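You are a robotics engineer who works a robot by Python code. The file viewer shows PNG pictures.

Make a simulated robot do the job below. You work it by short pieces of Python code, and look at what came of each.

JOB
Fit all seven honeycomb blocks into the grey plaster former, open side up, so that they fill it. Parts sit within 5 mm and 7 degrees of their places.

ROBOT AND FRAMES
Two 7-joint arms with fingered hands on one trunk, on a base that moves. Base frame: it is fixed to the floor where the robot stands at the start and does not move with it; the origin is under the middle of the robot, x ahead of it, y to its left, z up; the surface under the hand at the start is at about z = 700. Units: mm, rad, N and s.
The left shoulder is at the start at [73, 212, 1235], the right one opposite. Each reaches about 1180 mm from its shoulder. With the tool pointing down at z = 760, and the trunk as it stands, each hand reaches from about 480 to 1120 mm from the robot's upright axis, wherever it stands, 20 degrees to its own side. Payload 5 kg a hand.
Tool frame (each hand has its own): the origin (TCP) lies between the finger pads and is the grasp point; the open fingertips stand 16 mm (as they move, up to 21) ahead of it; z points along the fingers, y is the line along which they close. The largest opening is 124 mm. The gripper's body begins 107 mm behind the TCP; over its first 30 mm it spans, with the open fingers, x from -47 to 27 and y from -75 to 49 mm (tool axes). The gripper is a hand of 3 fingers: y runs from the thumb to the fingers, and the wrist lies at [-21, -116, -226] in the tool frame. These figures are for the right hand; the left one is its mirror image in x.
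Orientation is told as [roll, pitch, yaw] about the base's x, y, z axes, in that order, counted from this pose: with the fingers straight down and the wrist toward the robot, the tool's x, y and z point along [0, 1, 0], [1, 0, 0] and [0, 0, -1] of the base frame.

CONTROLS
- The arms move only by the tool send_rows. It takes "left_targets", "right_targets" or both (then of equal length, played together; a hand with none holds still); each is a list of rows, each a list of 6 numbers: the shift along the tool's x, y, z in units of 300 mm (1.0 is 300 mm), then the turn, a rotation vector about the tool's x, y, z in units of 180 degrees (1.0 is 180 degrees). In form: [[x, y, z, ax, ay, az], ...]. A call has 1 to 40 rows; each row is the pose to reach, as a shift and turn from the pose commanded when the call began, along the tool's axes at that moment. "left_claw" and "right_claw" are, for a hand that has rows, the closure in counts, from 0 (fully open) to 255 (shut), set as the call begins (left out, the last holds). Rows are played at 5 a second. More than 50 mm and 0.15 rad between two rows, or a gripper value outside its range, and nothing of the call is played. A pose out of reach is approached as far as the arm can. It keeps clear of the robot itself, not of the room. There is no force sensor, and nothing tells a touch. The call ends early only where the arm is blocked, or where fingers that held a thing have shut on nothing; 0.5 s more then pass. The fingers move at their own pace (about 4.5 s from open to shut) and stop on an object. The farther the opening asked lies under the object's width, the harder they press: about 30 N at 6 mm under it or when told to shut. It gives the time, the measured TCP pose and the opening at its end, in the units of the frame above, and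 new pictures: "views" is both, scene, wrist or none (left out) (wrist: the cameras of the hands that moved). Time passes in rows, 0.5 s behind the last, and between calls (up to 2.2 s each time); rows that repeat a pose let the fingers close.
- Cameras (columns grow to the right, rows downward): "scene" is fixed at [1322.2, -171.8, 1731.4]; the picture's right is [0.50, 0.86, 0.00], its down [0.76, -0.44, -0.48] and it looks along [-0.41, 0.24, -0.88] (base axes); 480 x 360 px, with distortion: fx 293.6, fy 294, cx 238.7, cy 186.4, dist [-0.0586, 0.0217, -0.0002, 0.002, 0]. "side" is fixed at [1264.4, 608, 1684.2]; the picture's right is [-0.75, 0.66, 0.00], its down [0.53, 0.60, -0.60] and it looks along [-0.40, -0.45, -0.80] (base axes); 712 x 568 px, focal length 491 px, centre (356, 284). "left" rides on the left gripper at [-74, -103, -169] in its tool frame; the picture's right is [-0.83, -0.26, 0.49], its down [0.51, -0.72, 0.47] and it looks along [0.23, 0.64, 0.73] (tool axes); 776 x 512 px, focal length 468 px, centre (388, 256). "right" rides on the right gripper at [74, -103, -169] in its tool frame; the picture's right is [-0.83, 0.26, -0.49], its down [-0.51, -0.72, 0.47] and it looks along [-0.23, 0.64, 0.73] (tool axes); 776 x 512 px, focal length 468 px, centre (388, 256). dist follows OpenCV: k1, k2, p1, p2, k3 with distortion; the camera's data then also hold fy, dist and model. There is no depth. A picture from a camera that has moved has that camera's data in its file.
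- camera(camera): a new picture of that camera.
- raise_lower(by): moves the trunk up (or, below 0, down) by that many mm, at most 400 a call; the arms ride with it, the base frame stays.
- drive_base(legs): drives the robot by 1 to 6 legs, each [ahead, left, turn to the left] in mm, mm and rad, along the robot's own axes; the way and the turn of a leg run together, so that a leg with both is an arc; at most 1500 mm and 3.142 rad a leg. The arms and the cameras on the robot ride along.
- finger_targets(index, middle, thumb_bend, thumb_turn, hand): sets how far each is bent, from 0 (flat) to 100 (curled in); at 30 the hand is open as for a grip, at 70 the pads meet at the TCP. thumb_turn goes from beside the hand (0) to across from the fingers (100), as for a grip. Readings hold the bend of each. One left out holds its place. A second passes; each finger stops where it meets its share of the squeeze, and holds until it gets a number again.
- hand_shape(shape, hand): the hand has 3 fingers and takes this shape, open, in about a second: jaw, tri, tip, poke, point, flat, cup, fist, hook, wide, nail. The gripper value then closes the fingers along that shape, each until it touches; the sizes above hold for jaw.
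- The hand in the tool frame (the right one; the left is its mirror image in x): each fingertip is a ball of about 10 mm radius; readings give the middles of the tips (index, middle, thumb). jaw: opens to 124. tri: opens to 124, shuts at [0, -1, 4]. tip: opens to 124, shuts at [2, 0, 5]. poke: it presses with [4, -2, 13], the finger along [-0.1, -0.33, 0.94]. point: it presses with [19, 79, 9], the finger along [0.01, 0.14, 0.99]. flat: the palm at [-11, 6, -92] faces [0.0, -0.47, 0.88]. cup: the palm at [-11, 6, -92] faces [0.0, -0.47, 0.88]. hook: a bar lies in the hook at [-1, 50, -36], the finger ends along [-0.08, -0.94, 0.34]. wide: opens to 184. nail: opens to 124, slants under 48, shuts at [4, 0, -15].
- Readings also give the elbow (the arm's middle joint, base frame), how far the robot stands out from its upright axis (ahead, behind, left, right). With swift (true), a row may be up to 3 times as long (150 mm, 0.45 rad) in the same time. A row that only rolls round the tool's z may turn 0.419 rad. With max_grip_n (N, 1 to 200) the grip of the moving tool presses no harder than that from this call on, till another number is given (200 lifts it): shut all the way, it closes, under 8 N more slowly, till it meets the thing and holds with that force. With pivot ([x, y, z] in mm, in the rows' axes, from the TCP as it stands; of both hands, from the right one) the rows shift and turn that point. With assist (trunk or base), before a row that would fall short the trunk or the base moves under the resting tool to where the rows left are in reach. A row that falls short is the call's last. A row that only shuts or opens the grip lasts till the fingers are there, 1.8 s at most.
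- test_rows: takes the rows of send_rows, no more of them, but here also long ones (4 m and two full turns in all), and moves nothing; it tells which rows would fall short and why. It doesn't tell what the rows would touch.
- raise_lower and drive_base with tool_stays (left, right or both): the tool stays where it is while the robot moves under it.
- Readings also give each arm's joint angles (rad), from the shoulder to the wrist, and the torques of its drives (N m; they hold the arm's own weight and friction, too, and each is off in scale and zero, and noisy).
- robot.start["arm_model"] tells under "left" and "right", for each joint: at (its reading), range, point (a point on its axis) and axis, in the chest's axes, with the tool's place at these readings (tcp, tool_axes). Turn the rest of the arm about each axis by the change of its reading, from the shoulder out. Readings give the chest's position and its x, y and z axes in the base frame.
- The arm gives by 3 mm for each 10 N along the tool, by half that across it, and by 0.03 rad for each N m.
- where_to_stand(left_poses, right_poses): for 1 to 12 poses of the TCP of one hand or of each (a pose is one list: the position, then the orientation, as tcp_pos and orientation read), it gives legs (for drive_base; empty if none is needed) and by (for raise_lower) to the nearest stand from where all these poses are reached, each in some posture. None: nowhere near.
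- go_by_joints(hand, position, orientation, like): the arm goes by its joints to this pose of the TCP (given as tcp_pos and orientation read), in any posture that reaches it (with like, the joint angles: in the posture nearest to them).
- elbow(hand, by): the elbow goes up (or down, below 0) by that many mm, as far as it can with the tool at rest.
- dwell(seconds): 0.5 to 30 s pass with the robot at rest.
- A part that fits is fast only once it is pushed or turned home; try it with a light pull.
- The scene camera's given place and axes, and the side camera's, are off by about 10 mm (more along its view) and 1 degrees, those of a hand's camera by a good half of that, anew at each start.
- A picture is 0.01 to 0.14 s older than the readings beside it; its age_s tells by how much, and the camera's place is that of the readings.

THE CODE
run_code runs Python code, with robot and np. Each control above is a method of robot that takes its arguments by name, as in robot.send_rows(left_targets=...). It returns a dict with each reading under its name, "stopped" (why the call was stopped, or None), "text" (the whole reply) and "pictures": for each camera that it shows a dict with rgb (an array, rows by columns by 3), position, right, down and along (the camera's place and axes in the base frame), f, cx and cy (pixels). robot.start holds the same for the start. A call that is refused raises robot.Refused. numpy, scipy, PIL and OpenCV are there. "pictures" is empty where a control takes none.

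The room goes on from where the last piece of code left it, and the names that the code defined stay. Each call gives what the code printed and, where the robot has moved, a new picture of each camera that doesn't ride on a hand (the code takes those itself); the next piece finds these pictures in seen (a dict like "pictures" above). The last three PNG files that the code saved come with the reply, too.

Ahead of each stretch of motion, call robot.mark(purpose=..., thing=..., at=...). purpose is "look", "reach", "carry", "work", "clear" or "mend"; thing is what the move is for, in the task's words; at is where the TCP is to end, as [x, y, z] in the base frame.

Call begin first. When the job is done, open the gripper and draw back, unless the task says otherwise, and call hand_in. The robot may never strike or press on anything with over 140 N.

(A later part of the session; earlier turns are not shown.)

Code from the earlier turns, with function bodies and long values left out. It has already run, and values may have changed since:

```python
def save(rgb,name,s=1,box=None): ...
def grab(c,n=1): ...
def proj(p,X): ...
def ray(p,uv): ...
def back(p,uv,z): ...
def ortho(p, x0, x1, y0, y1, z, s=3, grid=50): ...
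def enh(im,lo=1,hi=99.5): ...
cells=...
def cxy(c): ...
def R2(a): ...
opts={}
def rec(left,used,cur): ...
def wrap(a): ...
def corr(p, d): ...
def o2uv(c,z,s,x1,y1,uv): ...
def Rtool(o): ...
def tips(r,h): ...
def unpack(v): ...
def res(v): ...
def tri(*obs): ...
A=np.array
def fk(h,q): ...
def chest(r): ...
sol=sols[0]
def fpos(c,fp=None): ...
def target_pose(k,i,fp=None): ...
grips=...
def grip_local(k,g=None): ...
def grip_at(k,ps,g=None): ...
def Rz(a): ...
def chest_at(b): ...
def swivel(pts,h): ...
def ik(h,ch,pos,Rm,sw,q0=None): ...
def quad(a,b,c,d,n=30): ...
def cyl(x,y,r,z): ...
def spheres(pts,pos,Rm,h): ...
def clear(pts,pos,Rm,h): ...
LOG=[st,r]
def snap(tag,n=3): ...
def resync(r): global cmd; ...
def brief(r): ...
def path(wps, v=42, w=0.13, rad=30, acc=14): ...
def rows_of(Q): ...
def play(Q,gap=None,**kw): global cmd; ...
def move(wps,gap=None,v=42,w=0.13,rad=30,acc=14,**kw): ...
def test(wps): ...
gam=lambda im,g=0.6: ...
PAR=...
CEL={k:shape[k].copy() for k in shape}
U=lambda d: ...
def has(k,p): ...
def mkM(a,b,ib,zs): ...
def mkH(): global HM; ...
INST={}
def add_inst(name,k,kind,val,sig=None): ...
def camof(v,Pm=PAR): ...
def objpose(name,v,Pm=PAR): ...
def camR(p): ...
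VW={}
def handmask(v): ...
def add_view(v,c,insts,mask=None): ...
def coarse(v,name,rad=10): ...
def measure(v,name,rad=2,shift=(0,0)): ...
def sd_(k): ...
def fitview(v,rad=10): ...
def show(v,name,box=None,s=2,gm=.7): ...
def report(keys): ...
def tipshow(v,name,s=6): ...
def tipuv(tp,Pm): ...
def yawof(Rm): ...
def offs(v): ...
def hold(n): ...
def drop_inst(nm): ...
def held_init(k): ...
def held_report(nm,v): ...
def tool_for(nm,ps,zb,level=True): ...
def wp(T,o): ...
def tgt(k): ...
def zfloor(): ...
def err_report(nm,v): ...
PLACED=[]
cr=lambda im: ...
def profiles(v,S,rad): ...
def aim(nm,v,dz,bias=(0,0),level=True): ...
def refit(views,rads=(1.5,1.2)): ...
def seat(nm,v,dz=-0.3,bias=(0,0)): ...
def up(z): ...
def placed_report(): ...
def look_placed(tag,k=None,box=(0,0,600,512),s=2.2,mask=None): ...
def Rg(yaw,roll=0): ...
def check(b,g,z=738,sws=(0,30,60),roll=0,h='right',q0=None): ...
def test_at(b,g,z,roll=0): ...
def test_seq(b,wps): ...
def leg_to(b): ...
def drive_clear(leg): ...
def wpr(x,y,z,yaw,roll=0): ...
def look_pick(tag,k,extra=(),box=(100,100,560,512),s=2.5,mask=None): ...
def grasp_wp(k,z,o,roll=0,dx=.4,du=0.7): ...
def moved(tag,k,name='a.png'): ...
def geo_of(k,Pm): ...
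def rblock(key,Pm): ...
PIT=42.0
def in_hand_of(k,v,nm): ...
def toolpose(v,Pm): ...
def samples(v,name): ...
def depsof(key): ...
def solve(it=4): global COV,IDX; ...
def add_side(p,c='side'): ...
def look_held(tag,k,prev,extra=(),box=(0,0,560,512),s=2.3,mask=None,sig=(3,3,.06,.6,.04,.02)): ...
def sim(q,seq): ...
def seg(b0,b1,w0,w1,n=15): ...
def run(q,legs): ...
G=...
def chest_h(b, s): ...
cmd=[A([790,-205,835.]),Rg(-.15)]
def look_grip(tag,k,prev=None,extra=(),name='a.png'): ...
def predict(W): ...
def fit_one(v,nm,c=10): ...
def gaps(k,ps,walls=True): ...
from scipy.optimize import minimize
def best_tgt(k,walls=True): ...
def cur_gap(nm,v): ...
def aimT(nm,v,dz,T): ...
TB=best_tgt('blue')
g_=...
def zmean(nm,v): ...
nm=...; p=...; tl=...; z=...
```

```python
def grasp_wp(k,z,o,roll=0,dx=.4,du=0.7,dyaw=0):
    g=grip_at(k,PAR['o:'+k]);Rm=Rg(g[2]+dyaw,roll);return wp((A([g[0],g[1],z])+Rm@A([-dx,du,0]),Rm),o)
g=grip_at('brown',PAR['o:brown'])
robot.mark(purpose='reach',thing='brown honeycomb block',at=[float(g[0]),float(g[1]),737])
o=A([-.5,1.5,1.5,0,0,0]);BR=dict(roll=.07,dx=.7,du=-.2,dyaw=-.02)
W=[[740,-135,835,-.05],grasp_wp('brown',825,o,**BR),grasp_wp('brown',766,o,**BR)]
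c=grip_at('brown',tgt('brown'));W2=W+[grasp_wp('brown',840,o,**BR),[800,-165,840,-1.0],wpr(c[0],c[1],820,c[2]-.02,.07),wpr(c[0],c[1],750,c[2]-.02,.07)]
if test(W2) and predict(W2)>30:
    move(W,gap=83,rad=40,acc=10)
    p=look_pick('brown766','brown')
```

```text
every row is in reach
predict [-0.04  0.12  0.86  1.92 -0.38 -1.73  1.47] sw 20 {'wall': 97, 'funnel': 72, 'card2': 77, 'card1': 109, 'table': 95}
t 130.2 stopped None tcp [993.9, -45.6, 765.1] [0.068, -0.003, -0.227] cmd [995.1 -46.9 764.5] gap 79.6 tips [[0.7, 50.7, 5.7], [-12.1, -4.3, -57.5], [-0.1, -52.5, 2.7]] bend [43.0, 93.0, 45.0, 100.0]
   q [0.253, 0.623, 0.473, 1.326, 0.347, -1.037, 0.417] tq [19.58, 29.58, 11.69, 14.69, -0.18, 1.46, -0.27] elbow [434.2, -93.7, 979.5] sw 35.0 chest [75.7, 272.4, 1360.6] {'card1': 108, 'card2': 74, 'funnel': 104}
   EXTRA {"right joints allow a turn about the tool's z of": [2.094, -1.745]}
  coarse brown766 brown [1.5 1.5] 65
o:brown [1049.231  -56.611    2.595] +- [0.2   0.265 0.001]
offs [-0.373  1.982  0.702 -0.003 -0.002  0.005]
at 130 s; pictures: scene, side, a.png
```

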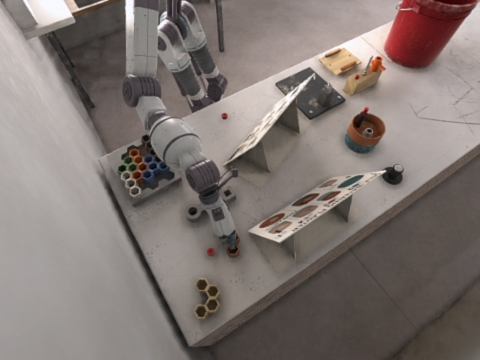

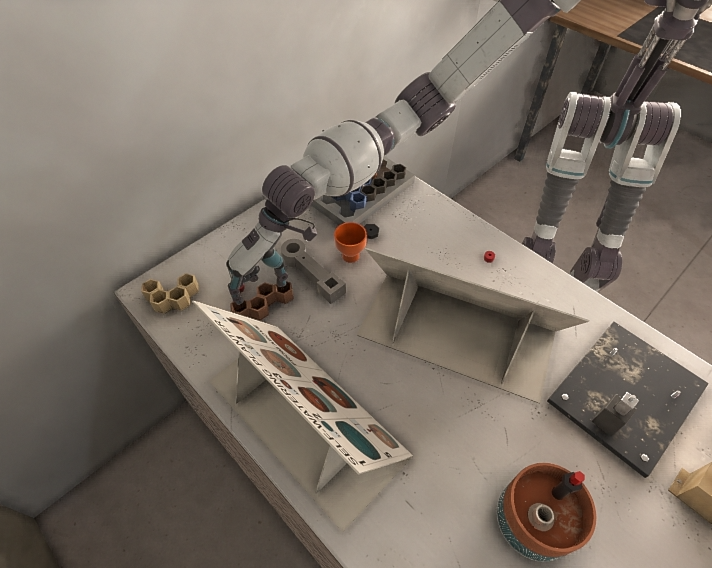

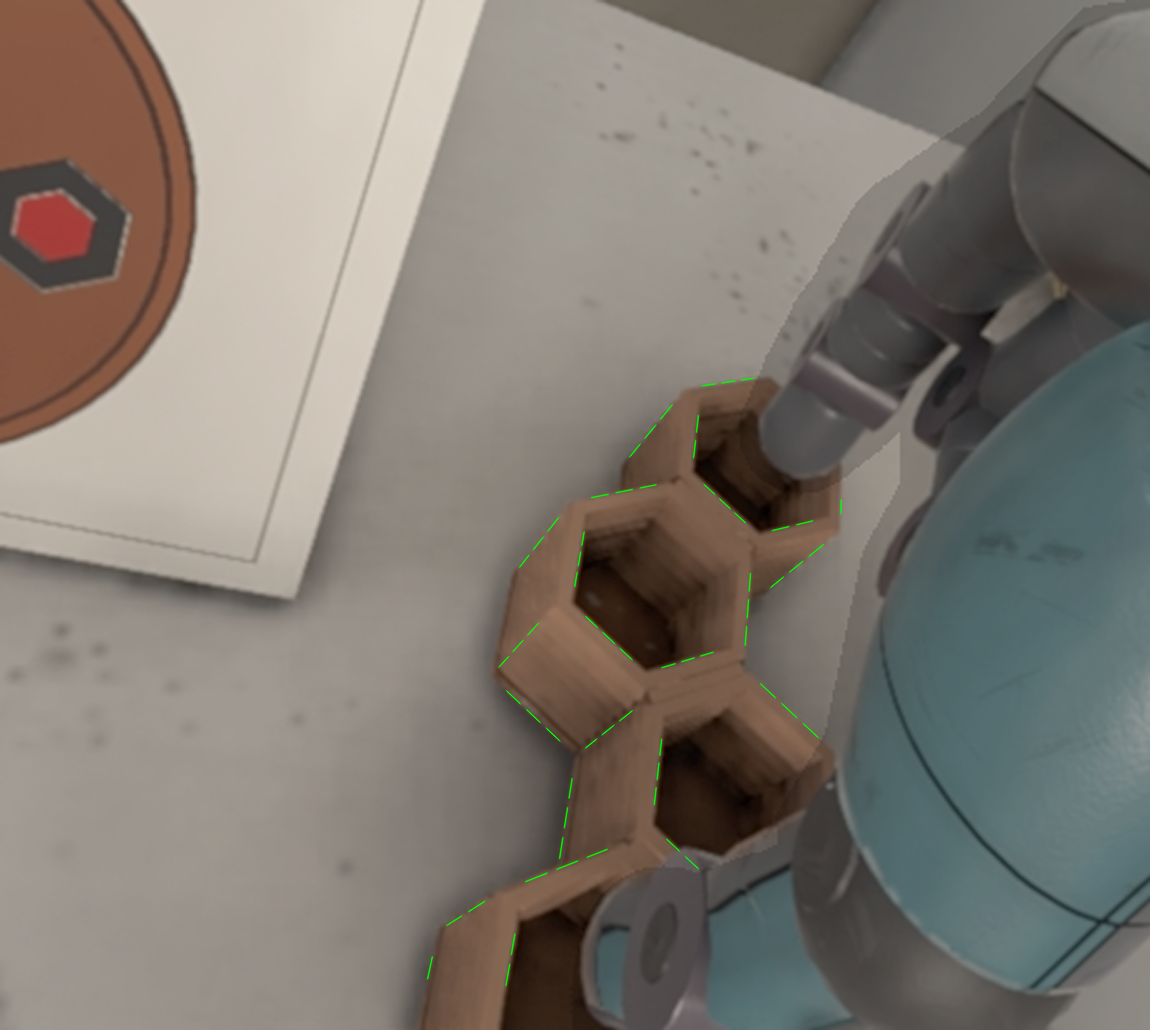

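```python
o=offs(p);BR['du']=-.6
move([grasp_wp('brown',751,o,**BR),grasp_wp('brown',736.3,o,**BR)],v=10,acc=4,rad=4)
d=moved('brown737','brown')
if np.abs(d[:2]).max()<2.5 and abs(LOG[-1]['right_joint torques'][3]-LOG[-2]['right_joint torques'][3])<1.3:
    play(hold(2),gap=0,max_grip_n=20)
    p,nm=look_grip('brown_grip','brown',name='b.png')
```

```text
t 131.5 stopped None tcp [992.8, -45.3, 736.2] [0.071, 0.008, -0.236] cmd [994.6 -47.4 735.5] gap 79.6 tips [[0.7, 50.7, 5.7], [-12.1, -4.3, -57.5], [-0.1, -52.5, 2.7]] bend [43.0, 93.0, 45.0, 100.0]
   q [0.264, 0.607, 0.461, 1.267, 0.337, -0.988, 0.414] tq [20.27, 28.92, 10.8, 14.98, -0.25, 1.49, -0.33] elbow [432.6, -82.6, 975.8] sw 35.0 chest [75.4, 272.3, 1360.6] {'card2': 72, 'funnel': 83}
   EXTRA {"right joints allow a turn about the tool's z of": [1.92, -1.571]}
0.82 0.82 best [-0.145  0.003  0.   ]
moved [-0.145  0.003  0.   ]
t 133.0 stopped None tcp [992.9, -45.0, 736.5] [0.072, 0.006, -0.235] cmd [994.6 -47.4 735.5] gap 70.8 tips [[0.8, 46.1, 4.5], [-12.2, -4.0, -67.0], [0.2, -45.9, 4.2]] bend [46.0, 99.0, 48.0, 100.0]
   q [0.264, 0.607, 0.461, 1.269, 0.337, -0.988, 0.415] tq [19.59, 29.4, 11.45, 14.79, -0.21, 1.47, -0.41] elbow [430.1, -83.6, 975.8] sw 35.0 chest [75.4, 272.4, 1360.6] {'card2': 71, 'funnel': 84}
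   EXTRA {"right joints allow a turn about the tool's z of": [1.92, -1.571]}
0.83 0.83 best [-0.685  0.131  0.006 -0.059  0.001  0.002]
brown_grip_h delta [ 0.806  1.973  0.029 -0.788 -0.07  -0.004] tilt deg [ 0.07 -0.1 ]
  bottoms [[1048.6, -56.3, 699.7], [1012.5, -34.6, 699.8], [975.8, -55.0, 699.8], [939.8, -33.4, 699.9]]
at 133 s; pictures: scene, side, a.png, b.png
```

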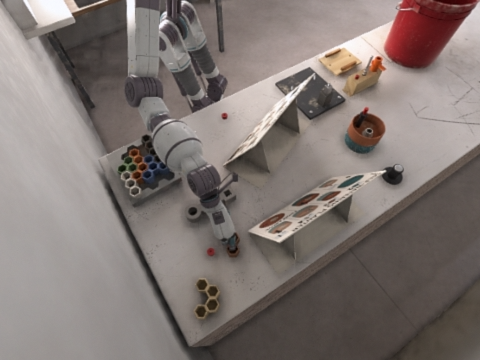

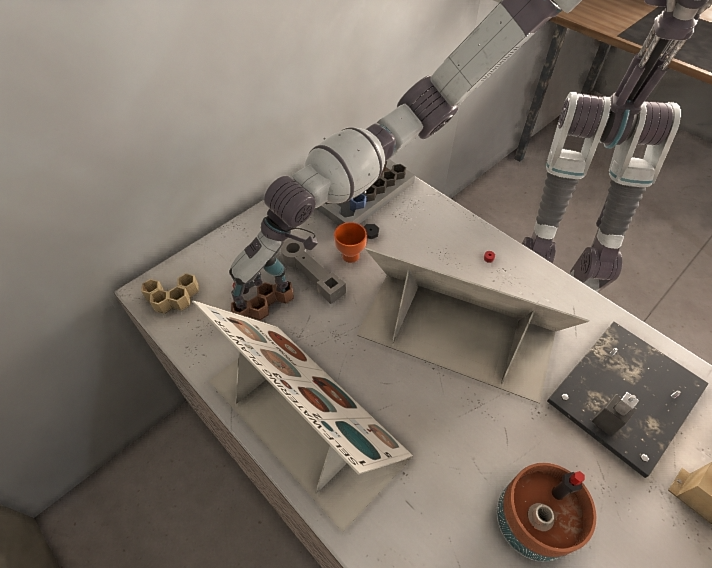

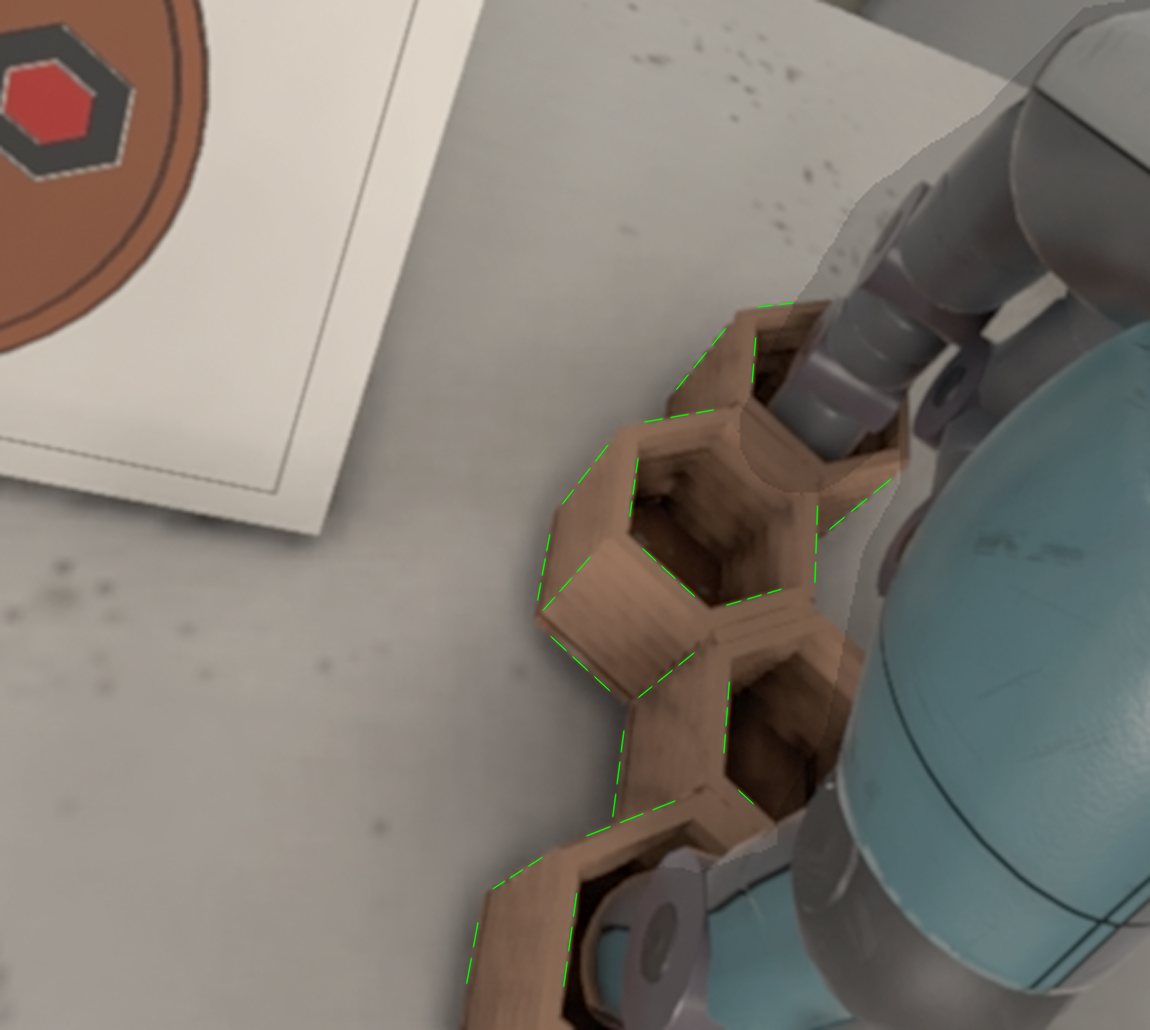

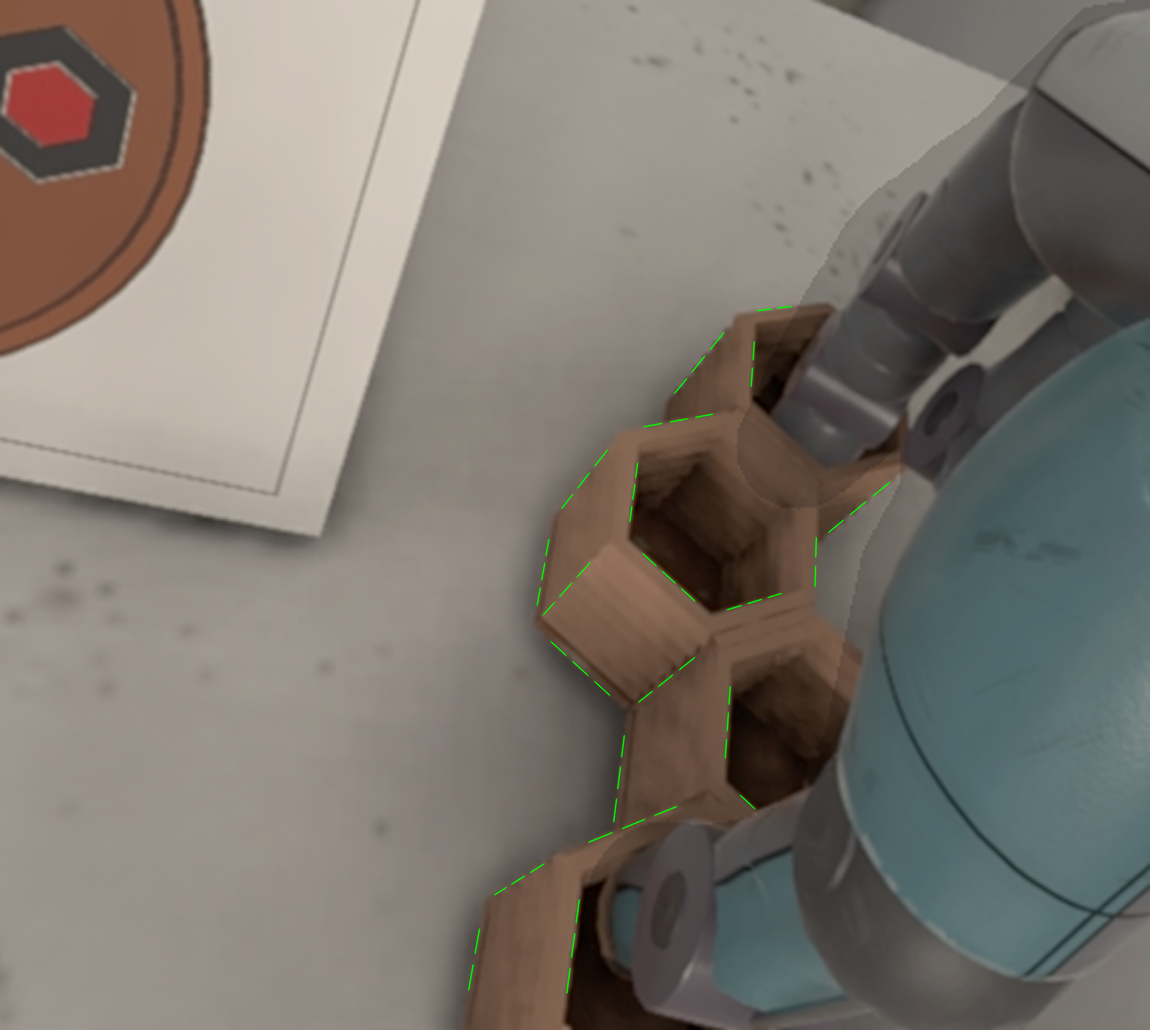

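```python
o=A([-.5,1.2,1.2,0,0,0])
w1=wp(tool_for(nm,tgt('brown'),zfloor()+45),o);w0=list(w1);w0[2]=825
robot.mark(purpose='carry',thing='brown honeycomb block',at=[float(w1[0]),float(w1[1]),749])
W=[up(835),wpr(810,-160,835,-0.95,.07),w0,w1]
if test(W) and predict(W)>30:
    move(W,v=38,acc=7,rad=35,w=.11)
    p,nm=look_held('brown_hover','brown',nm);placed_report();TB=best_tgt('brown');cur_gap(nm,p)
    show(VW['brown_hover_side'],'b.png',(290,135,420,235),9)
```

```text
every row is in reach
predict [-0.01  0.13  0.9   1.99 -0.39 -1.81  1.4 ] sw 18 {'card2': 75, 'funnel': 81}
t 137.6 stopped None tcp [649.0, -186.4, 794.3] [0.072, 0.003, -1.709] cmd [ 648.6 -187.4  792.9] gap 70.9 tips [[0.8, 46.1, 4.5], [-12.1, -3.6, -71.5], [-0.3, -46.2, 4.2]] bend [46.0, 100.0, 48.0, 100.0]
   q [0.003, 0.119, 0.899, 1.991, -0.408, -1.806, 1.389] tq [4.56, 15.68, 6.55, 15.42, -1.32, 0.73, -0.26] elbow [209.7, 0.3, 891.6] sw 17.0 chest [74.6, 269.3, 1361.1] {'funnel': 95}
   EXTRA {"right joints allow a turn about the tool's z of": [3.142, -2.094]}
0.7 0.7 0.7 0.7 0.7 0.7 0.7 0.7 0.7 0.7 0.7 best [ 0.131 -0.322 -0.    -0.069 -0.     0.004]
   former [0.5 0. ] 15   white@blue_done [-1.  -0.5] 13
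change in hand [ 0.104 -0.27   0.    -0.035  0.001  0.005] sd [0.165 0.133 0.001 0.23  0.002 0.002] offs [ 0.163  1.228  1.222 -0.001 -0.002  0.004]
brown_hover_h cell errors [[0.79, 0.13, 44.69], [0.59, 0.22, 44.91], [0.42, 0.1, 44.94], [0.22, 0.19, 45.16]] yaw deg 0.29 tilt [-0.26 -0.22]
  med {'brown_hover_h': 0.81, 'former': 0.13, 'white@blue_done': 0.28}
black@blue_done [[-0.4, -0.71], [-0.43, -0.35], [-0.46, 0.01], [-0.48, 0.37]] yaw -0.49
orange@blue_done [[0.2, -0.27], [0.22, -0.52], [0.23, -0.77], [0.03, -0.91]] yaw -0.34
green@blue_done [[-0.01, -0.49], [0.01, -0.5], [-0.0, -0.51]] yaw 0.02
white@blue_done [[0.02, -0.5], [0.03, -0.56], [0.03, -0.61]] yaw 0.08
blue@blue_done [[-0.12, -0.17], [-0.04, -1.15], [-1.02, 0.25], [0.68, 0.4]] yaw 1.34
best [-0.226 -0.104  0.001] min gap 0.78
gap now (blocks, all) (np.float64(1.41), np.float64(0.11))
at 138 s; pictures: scene, side, a.png, b.png
```

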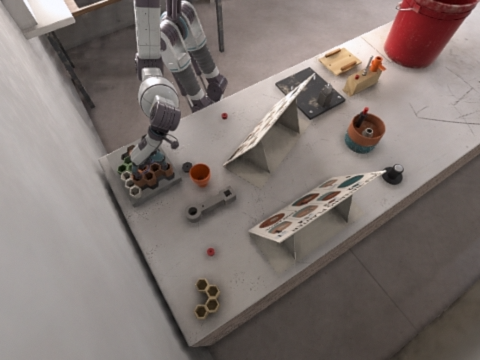

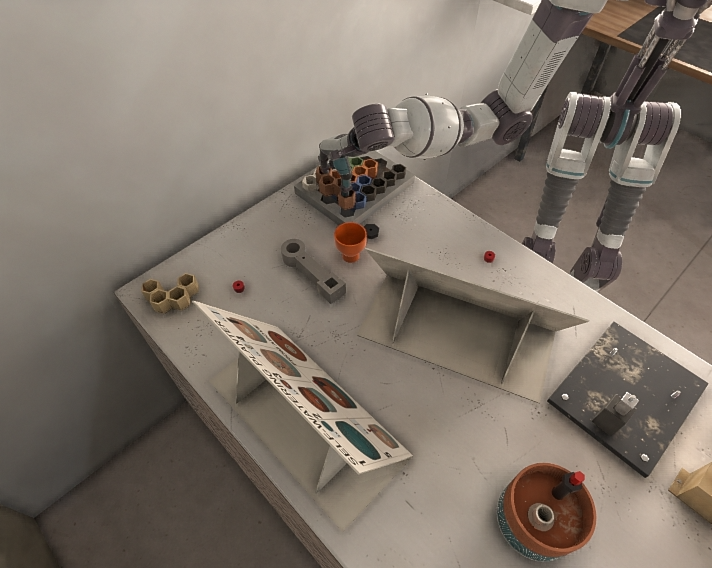

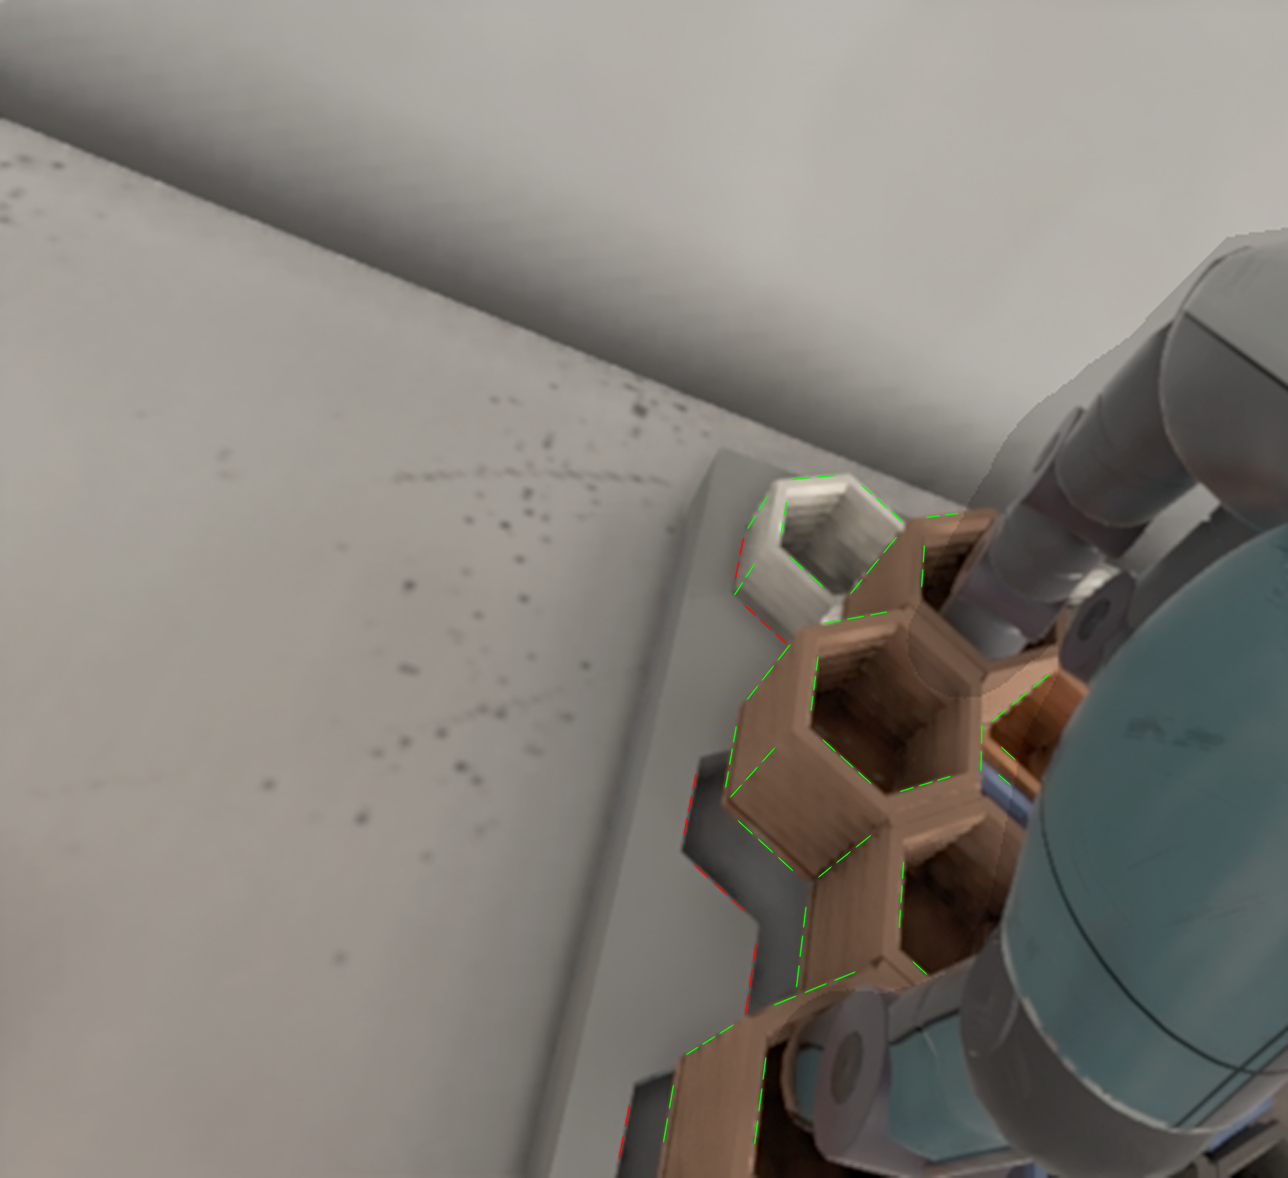

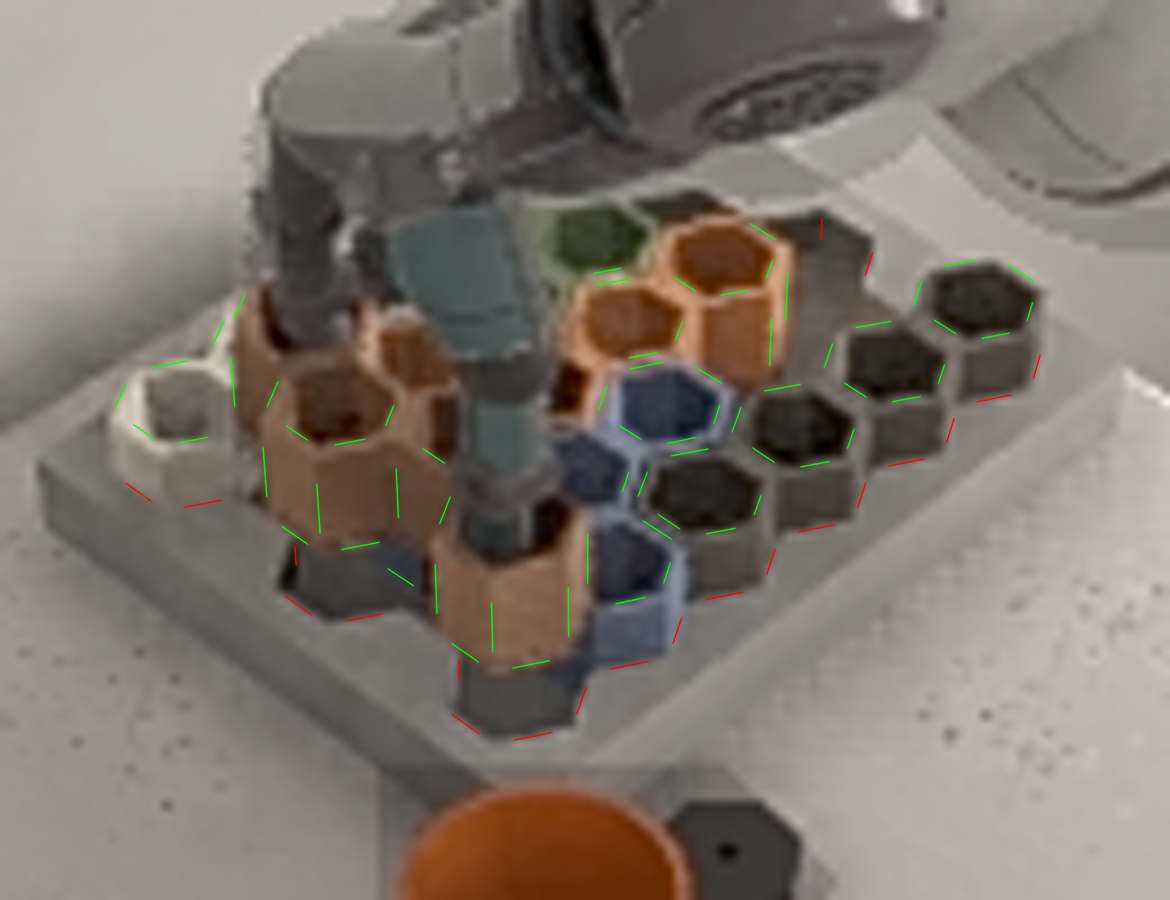

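```python
move([up(cmd[0][2]-10),aimT(nm,p,21,TB)],v=5,acc=2,rad=2,w=.03)
p,nm=look_held('brown_rim','brown',nm,box=(200,150,520,512),s=3.2);g_=cur_gap(nm,p);z,tl=zmean(nm,p)
if g_[1]>0.35 and z<23:
    move([up(cmd[0][2]-8)],v=3,acc=2)
    p,nm=look_held('brown_in','brown',nm,box=(200,150,520,512),s=3.2);g_=cur_gap(nm,p)
```

```text
t 139.4 stopped None tcp [647.7, -185.4, 769.8] [0.067, -0.005, -1.714] cmd [ 648.  -187.5  769. ] gap 70.9 tips [[0.8, 46.1, 4.5], [-12.1, -3.6, -71.5], [-0.3, -46.2, 4.2]] bend [46.0, 100.0, 48.0, 100.0]
   q [0.0, 0.106, 0.885, 1.95, -0.419, -1.768, 1.424] tq [4.56, 15.35, 7.04, 16.58, -1.32, 0.66, -0.33] elbow [201.7, 2.1, 889.8] sw 17.0 chest [75.1, 271.4, 1361.5] {'funnel': 89, 'table': 102}
   EXTRA {"right joints allow a turn about the tool's z of": [3.142, -2.094]}
0.8 0.8 best [-0.233  0.176  0.003  0.246  0.01  -0.002]
   former [0.5 1. ] 16   white@blue_done [0.  0.5] 16
change in hand [-0.265  0.181  0.003  0.312  0.009 -0.002] sd [0.168 0.128 0.001 0.229 0.002 0.002] offs [-0.306  1.615  0.953 -0.005 -0.002  0.001]
brown_rim_h cell errors [[-0.29, 0.33, 21.34], [-0.32, 0.34, 21.28], [-0.35, 0.32, 20.86], [-0.38, 0.34, 20.8]] yaw deg 0.05 tilt [-0.51  0.34]
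  med {'brown_rim_h': 0.41, 'former': 0.13, 'white@blue_done': 0.38}
gap now (blocks, all) (np.float64(0.74), np.float64(0.47))
t 140.6 stopped None tcp [647.6, -185.9, 762.4] [0.067, -0.005, -1.714] cmd [ 648.  -187.5  761. ] gap 70.9 tips [[0.8, 46.1, 4.5], [-12.1, -3.6, -71.5], [-0.3, -46.2, 4.2]] bend [46.0, 100.0, 48.0, 100.0]
   q [0.0, 0.101, 0.883, 1.937, -0.421, -1.752, 1.431] tq [4.58, 16.1, 6.36, 16.75, -1.5, 0.69, -0.25] elbow [199.4, 3.8, 892.2] sw 17.0 chest [75.2, 271.4, 1361.5] {'funnel': 89, 'table': 98}
   EXTRA {"right joints allow a turn about the tool's z of": [2.967, -2.094]}
0.65 0.69 0.31 0.69 0.69 0.69 0.66 0.69 0.69 0.69 0.66 best [-0.37   0.06  -0.003  0.427  0.002  0.008]
   former [-0.5  0. ] 16   white@blue_done [-0.5  0. ] 15
change in hand [-0.46   0.076 -0.003  0.526  0.004  0.009] sd [0.178 0.128 0.001 0.243 0.002 0.003] offs [-0.206  1.476  1.195 -0.004 -0.001  0.001]
brown_in_h cell errors [[0.08, 0.89, 13.62], [0.15, 0.85, 13.93], [0.22, 0.9, 13.69], [0.29, 0.86, 14.0]] yaw deg -0.11 tilt [-0.74 -0.11]
  med {'brown_in_h': 0.64, 'former': 0.15, 'white@blue_done': 0.36}
gap now (blocks, all) (np.float64(0.97), np.float64(0.05))
at 141 s; pictures: scene, side, a.png
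```

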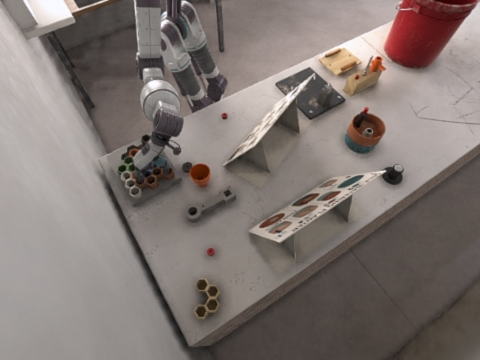

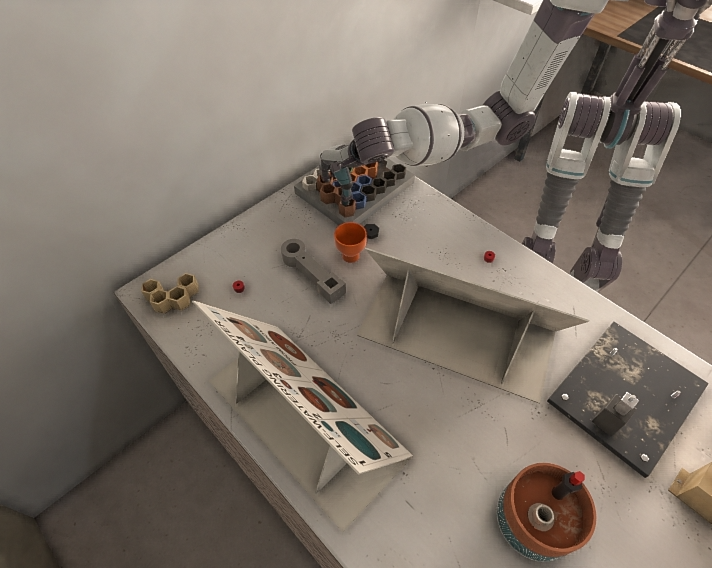

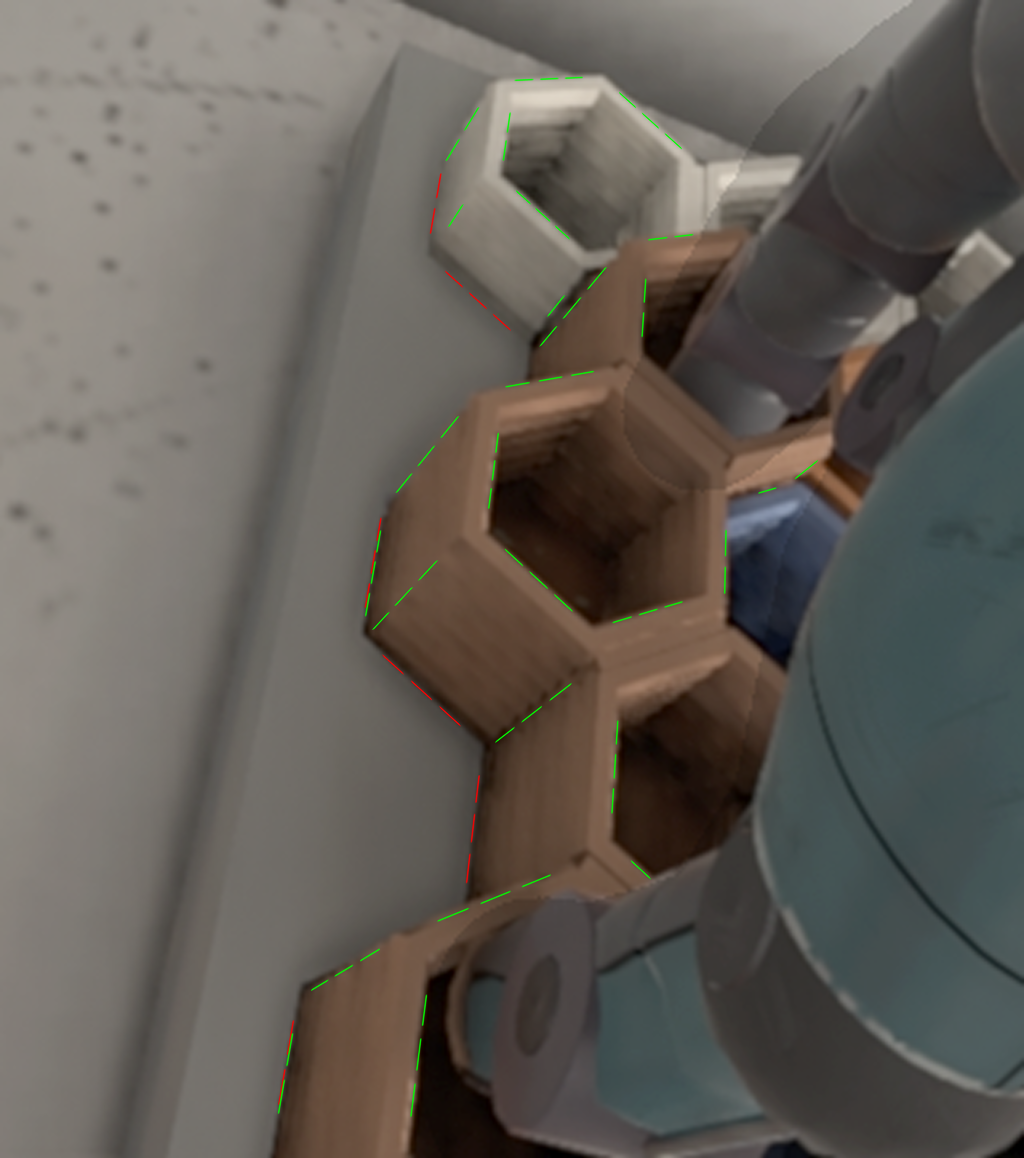

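```python
move([seat(nm,p,dz=0,bias=(.1,.4))],v=4,acc=2)
p,nm=look_held('brown_down','brown',nm,box=(200,150,520,512),s=3.2);z,tl=zmean(nm,p)
if z<2:
    robot.mark(purpose='clear',thing='brown honeycomb block',at=[648,-187,800])
    play(hold(1),gap=83)
    move([up(800)],v=25,acc=6)
    p=look_placed('brown_done','brown');v=add_side(p);solve(2);refit([p,v]);placed_report();show(v,'b.png',(290,135,420,235),9)
    b1=LOG[-1]['robot x, y, heading'];cur=[648,-187,800,-1.7];w=[1060,-212,850,-1.03]
    L=[('ext',seg(b1,b1,cur,w))];cur=w
    L.append(('lower',[(chest_h(b1,s),A(cur[:3]),Rg(cur[3])) for s in np.linspace(0,1.25,10)]))
    for nm_,w in [('yellow',G('yellow',738)),('back',[1000,-200,820,-.7]),('yellowpl',G('yellow',800,1))]:
        L.append((nm_,[(chest_h(b1,1.25),x[1],x[2]) for x in seg(b1,b1,cur,w)]));cur=w
    run(LOG[-1]['right_joint angles'],L)
    test([[1060,-212,850,-1.03]]);test([[1060,-212,850,-1.03],G('yellow',737)])
```

```text
t 141.8 stopped None tcp [648.4, -186.8, 749.0] [0.07, -0.004, -1.715] cmd [ 648.1 -187.9  747.2] gap 70.9 tips [[0.8, 46.1, 4.5], [-12.1, -3.6, -71.5], [-1.4, -44.7, 3.6]] bend [46.0, 100.0, 48.0, 100.0]
   q [0.0, 0.094, 0.883, 1.911, -0.424, -1.723, 1.442] tq [5.25, 14.57, 6.28, 15.7, -1.08, 0.57, -0.37] elbow [200.0, 8.5, 892.2] sw 17.0 chest [75.1, 271.4, 1361.6] {'funnel': 84, 'table': 91}
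   EXTRA {"right joints allow a turn about the tool's z of": [2.967, -2.094]}
0.79 0.79 0.81 best [ 1.32  -0.3    0.004 -1.396 -0.003 -0.008]
   former [-1.5  0. ] 17   white@blue_done [-1.  0.] 17   blue@blue_done [0. 0.] 5
change in hand [ 1.067 -0.242  0.003 -1.    -0.002 -0.005] sd [0.223 0.13  0.001 0.311 0.004 0.004] offs [-0.036  0.956  1.361 -0.004 -0.003  0.   ]
brown_down_h cell errors [[-0.13, -1.28, -0.85], [-0.18, -1.26, -0.68], [-0.22, -1.29, -1.04], [-0.27, -1.26, -0.87]] yaw deg 0.07 tilt [-0.73  0.09]
  med {'brown_down_h': 0.64, 'former': 0.35, 'white@blue_done': 0.3, 'blue@blue_done': 0.36}
t 143.1 stopped None tcp [648.2, -186.6, 749.0] [0.07, -0.004, -1.715] cmd [ 648.1 -187.9  747.2] gap 83.7 tips [[-0.4, 52.2, 4.6], [-11.5, -4.2, -59.2], [0.2, -52.7, 3.7]] bend [42.0, 94.0, 43.0, 99.0]
   q [0.0, 0.094, 0.883, 1.911, -0.424, -1.724, 1.442] tq [4.6, 14.9, 6.21, 15.38, -1.17, 0.57, -0.34] elbow [199.5, 7.5, 889.3] sw 17.0 chest [75.0, 271.5, 1361.5] {'funnel': 84, 'table': 91}
   EXTRA {"right joints allow a turn about the tool's z of": [2.967, -2.094]}
t 144.5 stopped None tcp [647.2, -186.2, 801.2] [0.07, -0.004, -1.715] cmd [ 648.1 -187.9  800. ] gap 83.2 tips [[-0.9, 50.2, 4.4], [-12.3, -3.1, -57.6], [0.2, -52.7, 3.7]] bend [43.0, 93.0, 43.0, 99.0]
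   q [0.003, 0.126, 0.895, 2.002, -0.415, -1.829, 1.388] tq [4.28, 14.93, 6.24, 14.6, -1.19, 0.55, -0.39] elbow [213.5, -3.6, 892.5] sw 17.0 chest [74.7, 271.3, 1362.0] {'funnel': 97}
   EXTRA {"right joints allow a turn about the tool's z of": [3.142, -2.094]}
  coarse brown_done former [1.  1.5] 17
  coarse brown_done orange@brown_done [0. 0.] 4
  coarse brown_done white@brown_done [0.5 1. ] 20
  coarse brown_done blue@brown_done [1.5 0.5] 12
  coarse brown_done brown@brown_done [2. 1.] 46
geo [ 41.999   0.991   4.655  39.938 699.827  30.031  12.018  -0.058] +- [0.009 0.021 0.03  0.025 0.127 0.035 0.035 0.01 ]
o:former [ 654.593 -131.816    0.078] +- [0.106 0.109 0.   ]
black@brown_done [[-0.43, -0.78], [-0.46, -0.36], [-0.49, 0.07], [-0.52, 0.5]] yaw -0.58
orange@brown_done [[0.55, -0.4], [0.55, -0.49], [0.56, -0.59], [0.48, -0.65]] yaw -0.13
green@brown_done [[-0.04, -0.51], [-0.03, -0.51], [-0.04, -0.52]] yaw 0.01
white@brown_done [[-0.04, -0.34], [-0.05, -0.27], [-0.05, -0.21]] yaw -0.09
blue@brown_done [[-0.38, -0.1], [-0.33, -0.63], [-0.85, 0.12], [0.05, 0.19]] yaw 0.71
brown@brown_done [[-0.52, -0.36], [-0.61, -0.32], [-0.69, -0.38], [-0.78, -0.34]] yaw 0.13
black@brown_done [[-0.21, -1.06], [-0.26, -0.3], [-0.32, 0.46], [-0.37, 1.22]] yaw -1.04
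orange@brown_done [[0.34, -0.83], [0.34, -0.76], [0.33, -0.7], [0.38, -0.66]] yaw 0.09
green@brown_done [[-0.04, -0.52], [-0.03, -0.52], [-0.04, -0.53]] yaw 0.02
white@brown_done [[-0.1, -0.37], [-0.11, -0.31], [-0.11, -0.24]] yaw -0.09
blue@brown_done [[-0.6, -0.24], [-0.54, -0.99], [-1.28, 0.08], [0.01, 0.19]] yaw 1.02
brown@brown_done [[-0.56, -0.37], [-0.64, -0.33], [-0.72, -0.39], [-0.81, -0.35]] yaw 0.13
ext [ 0.6   0.74  0.53  0.96 -0.15 -1.3   0.95] sw 21 min elbow y -65 {'funnel': 82, 'table': 109, 'wall': 80}
lower [ 0.73  0.84  0.64  1.29 -0.02 -1.6   0.85] sw 26 min elbow y -83 {'wall': 80, 'funnel': 107, 'table': 101}
yellow [ 1.1   0.87  0.37  0.64 -0.12 -1.19  0.92] sw 22 min elbow y -83 {'funnel': 96, 'wall': 72, 'table': 101, 'card2': 101}
back [ 0.46  0.76  0.8   1.52  0.2  -1.51  0.61] sw 30 min elbow y -117 {'card2': 98, 'wall': 72, 'funnel': 83, 'table': 59}
yellowpl [-0.37  0.04  1.49  2.19  1.45 -1.53 -0.87] sw 54 min elbow y -150 {'funnel': 105, 'wall': 48, 'table': 25}
every row is in reach
right hand would fall short: row 14, 15, 16 (row 14: the arm is stretched; short by 21.0 mm and 0.0 rad; the last pose is in reach with the trunk moved by -100.0 mm; with assist the robot looks for a place from which the rows are in reach)
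at 145 s; pictures: scene, side, a.png, b.png
```

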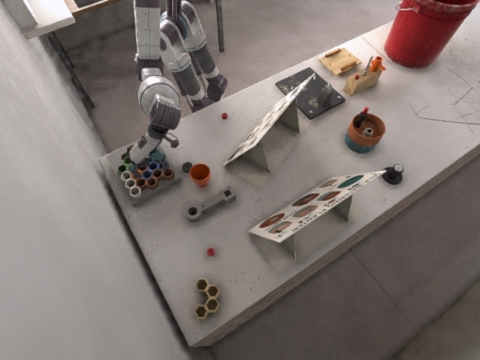

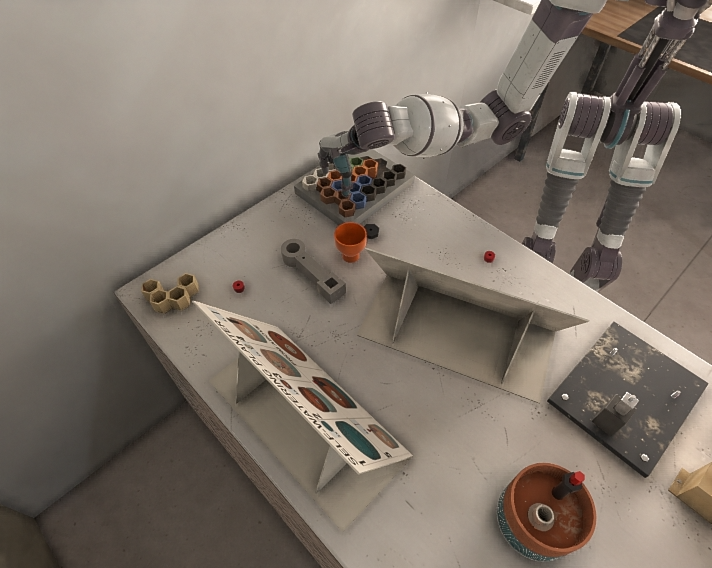

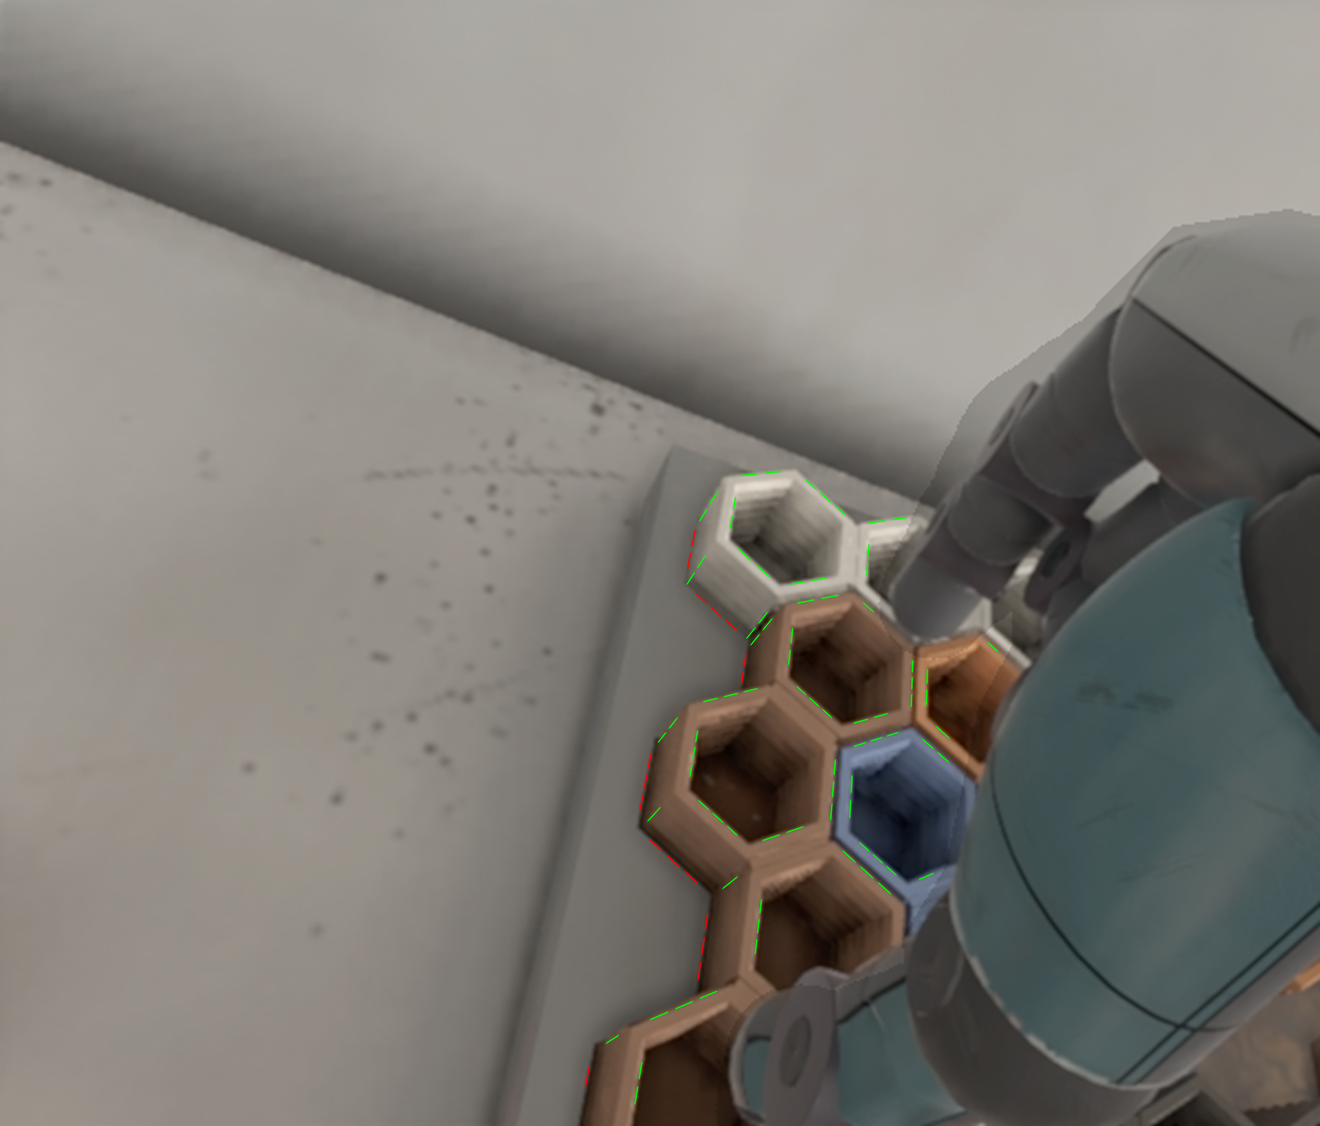

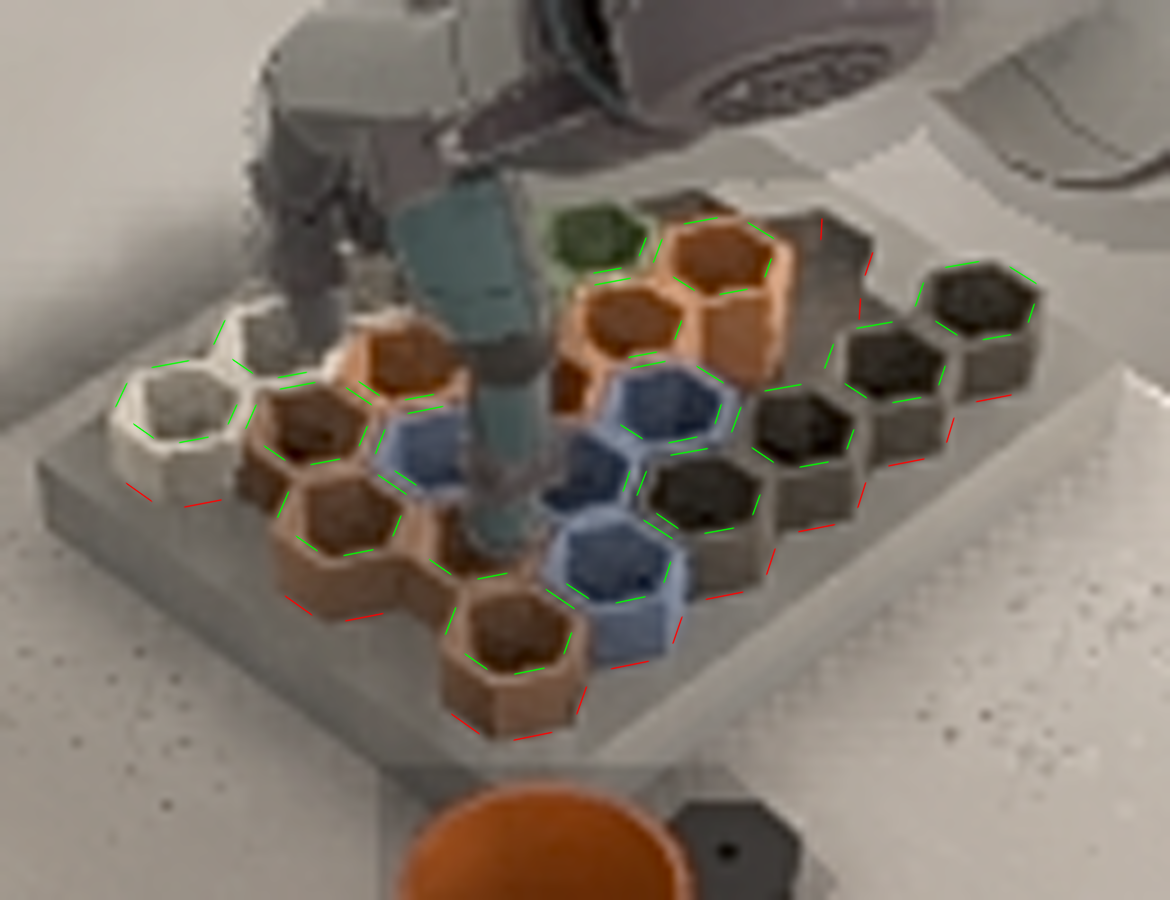

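```python
import inspect
print(cmd)
print(grips)
print(grip_at('yellow',PAR['o:yellow']), tgt('yellow'))
```

```text
[array([ 648.064, -187.943,  800.   ]), array([[ 0.987, -0.144,  0.065],
       [-0.144, -0.99 , -0.01 ],
       [ 0.066,  0.   , -0.998]])]
{'black': (1, (-1, 7), (1, 7)), 'yellow': (0, (2, 10), (1, 7)), 'white': (1, (4, 4), (4, 0)), 'brown': (0, (0, 0), (3, 1)), 'orange': (0, (1, 5), (3, 5)), 'green': (2, (3, 7), (4, 4)), 'blue': (1, (1, 5), (1, 1))}
[1158.996 -214.652   -1.033] [ 510.859 -179.478    3.219]
at 145 s; pictures: none, as the robot has not moved
```

```python
W=[[700,-190,850,-1.6,0,0],[1060,-212,850,-1.03,0,0]]
test(W);predict(W)
from PIL import Image
s=robot.camera(camera='side')['pictures']['side']['rgb'];Image.fromarray(s).resize((1424,1136),Image.LANCZOS).save('a.png')
brief(LOG[-1])
```

```text
every row is in reach
predict [ 0.59  0.74  0.53  0.97 -0.15 -1.31  0.95] sw 22 {'funnel': 97, 'wall': 80}
t 144.5 stopped None tcp [647.2, -186.2, 801.2] [0.07, -0.004, -1.715] cmd [ 648.1 -187.9  800. ] gap 83.2 tips [[-0.9, 50.2, 4.4], [-12.3, -3.1, -57.6], [0.2, -52.7, 3.7]] bend [43.0, 93.0, 43.0, 99.0]
   q [0.003, 0.126, 0.895, 2.002, -0.415, -1.829, 1.388] tq [4.28, 14.93, 6.24, 14.6, -1.19, 0.55, -0.39] elbow [213.5, -3.6, 892.5] sw 17.0 chest [74.7, 271.3, 1362.0] {'funnel': 97}
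   EXTRA {"right joints allow a turn about the tool's z of": [3.142, -2.094]}
at 145 s; pictures: scene, side, a.png
```

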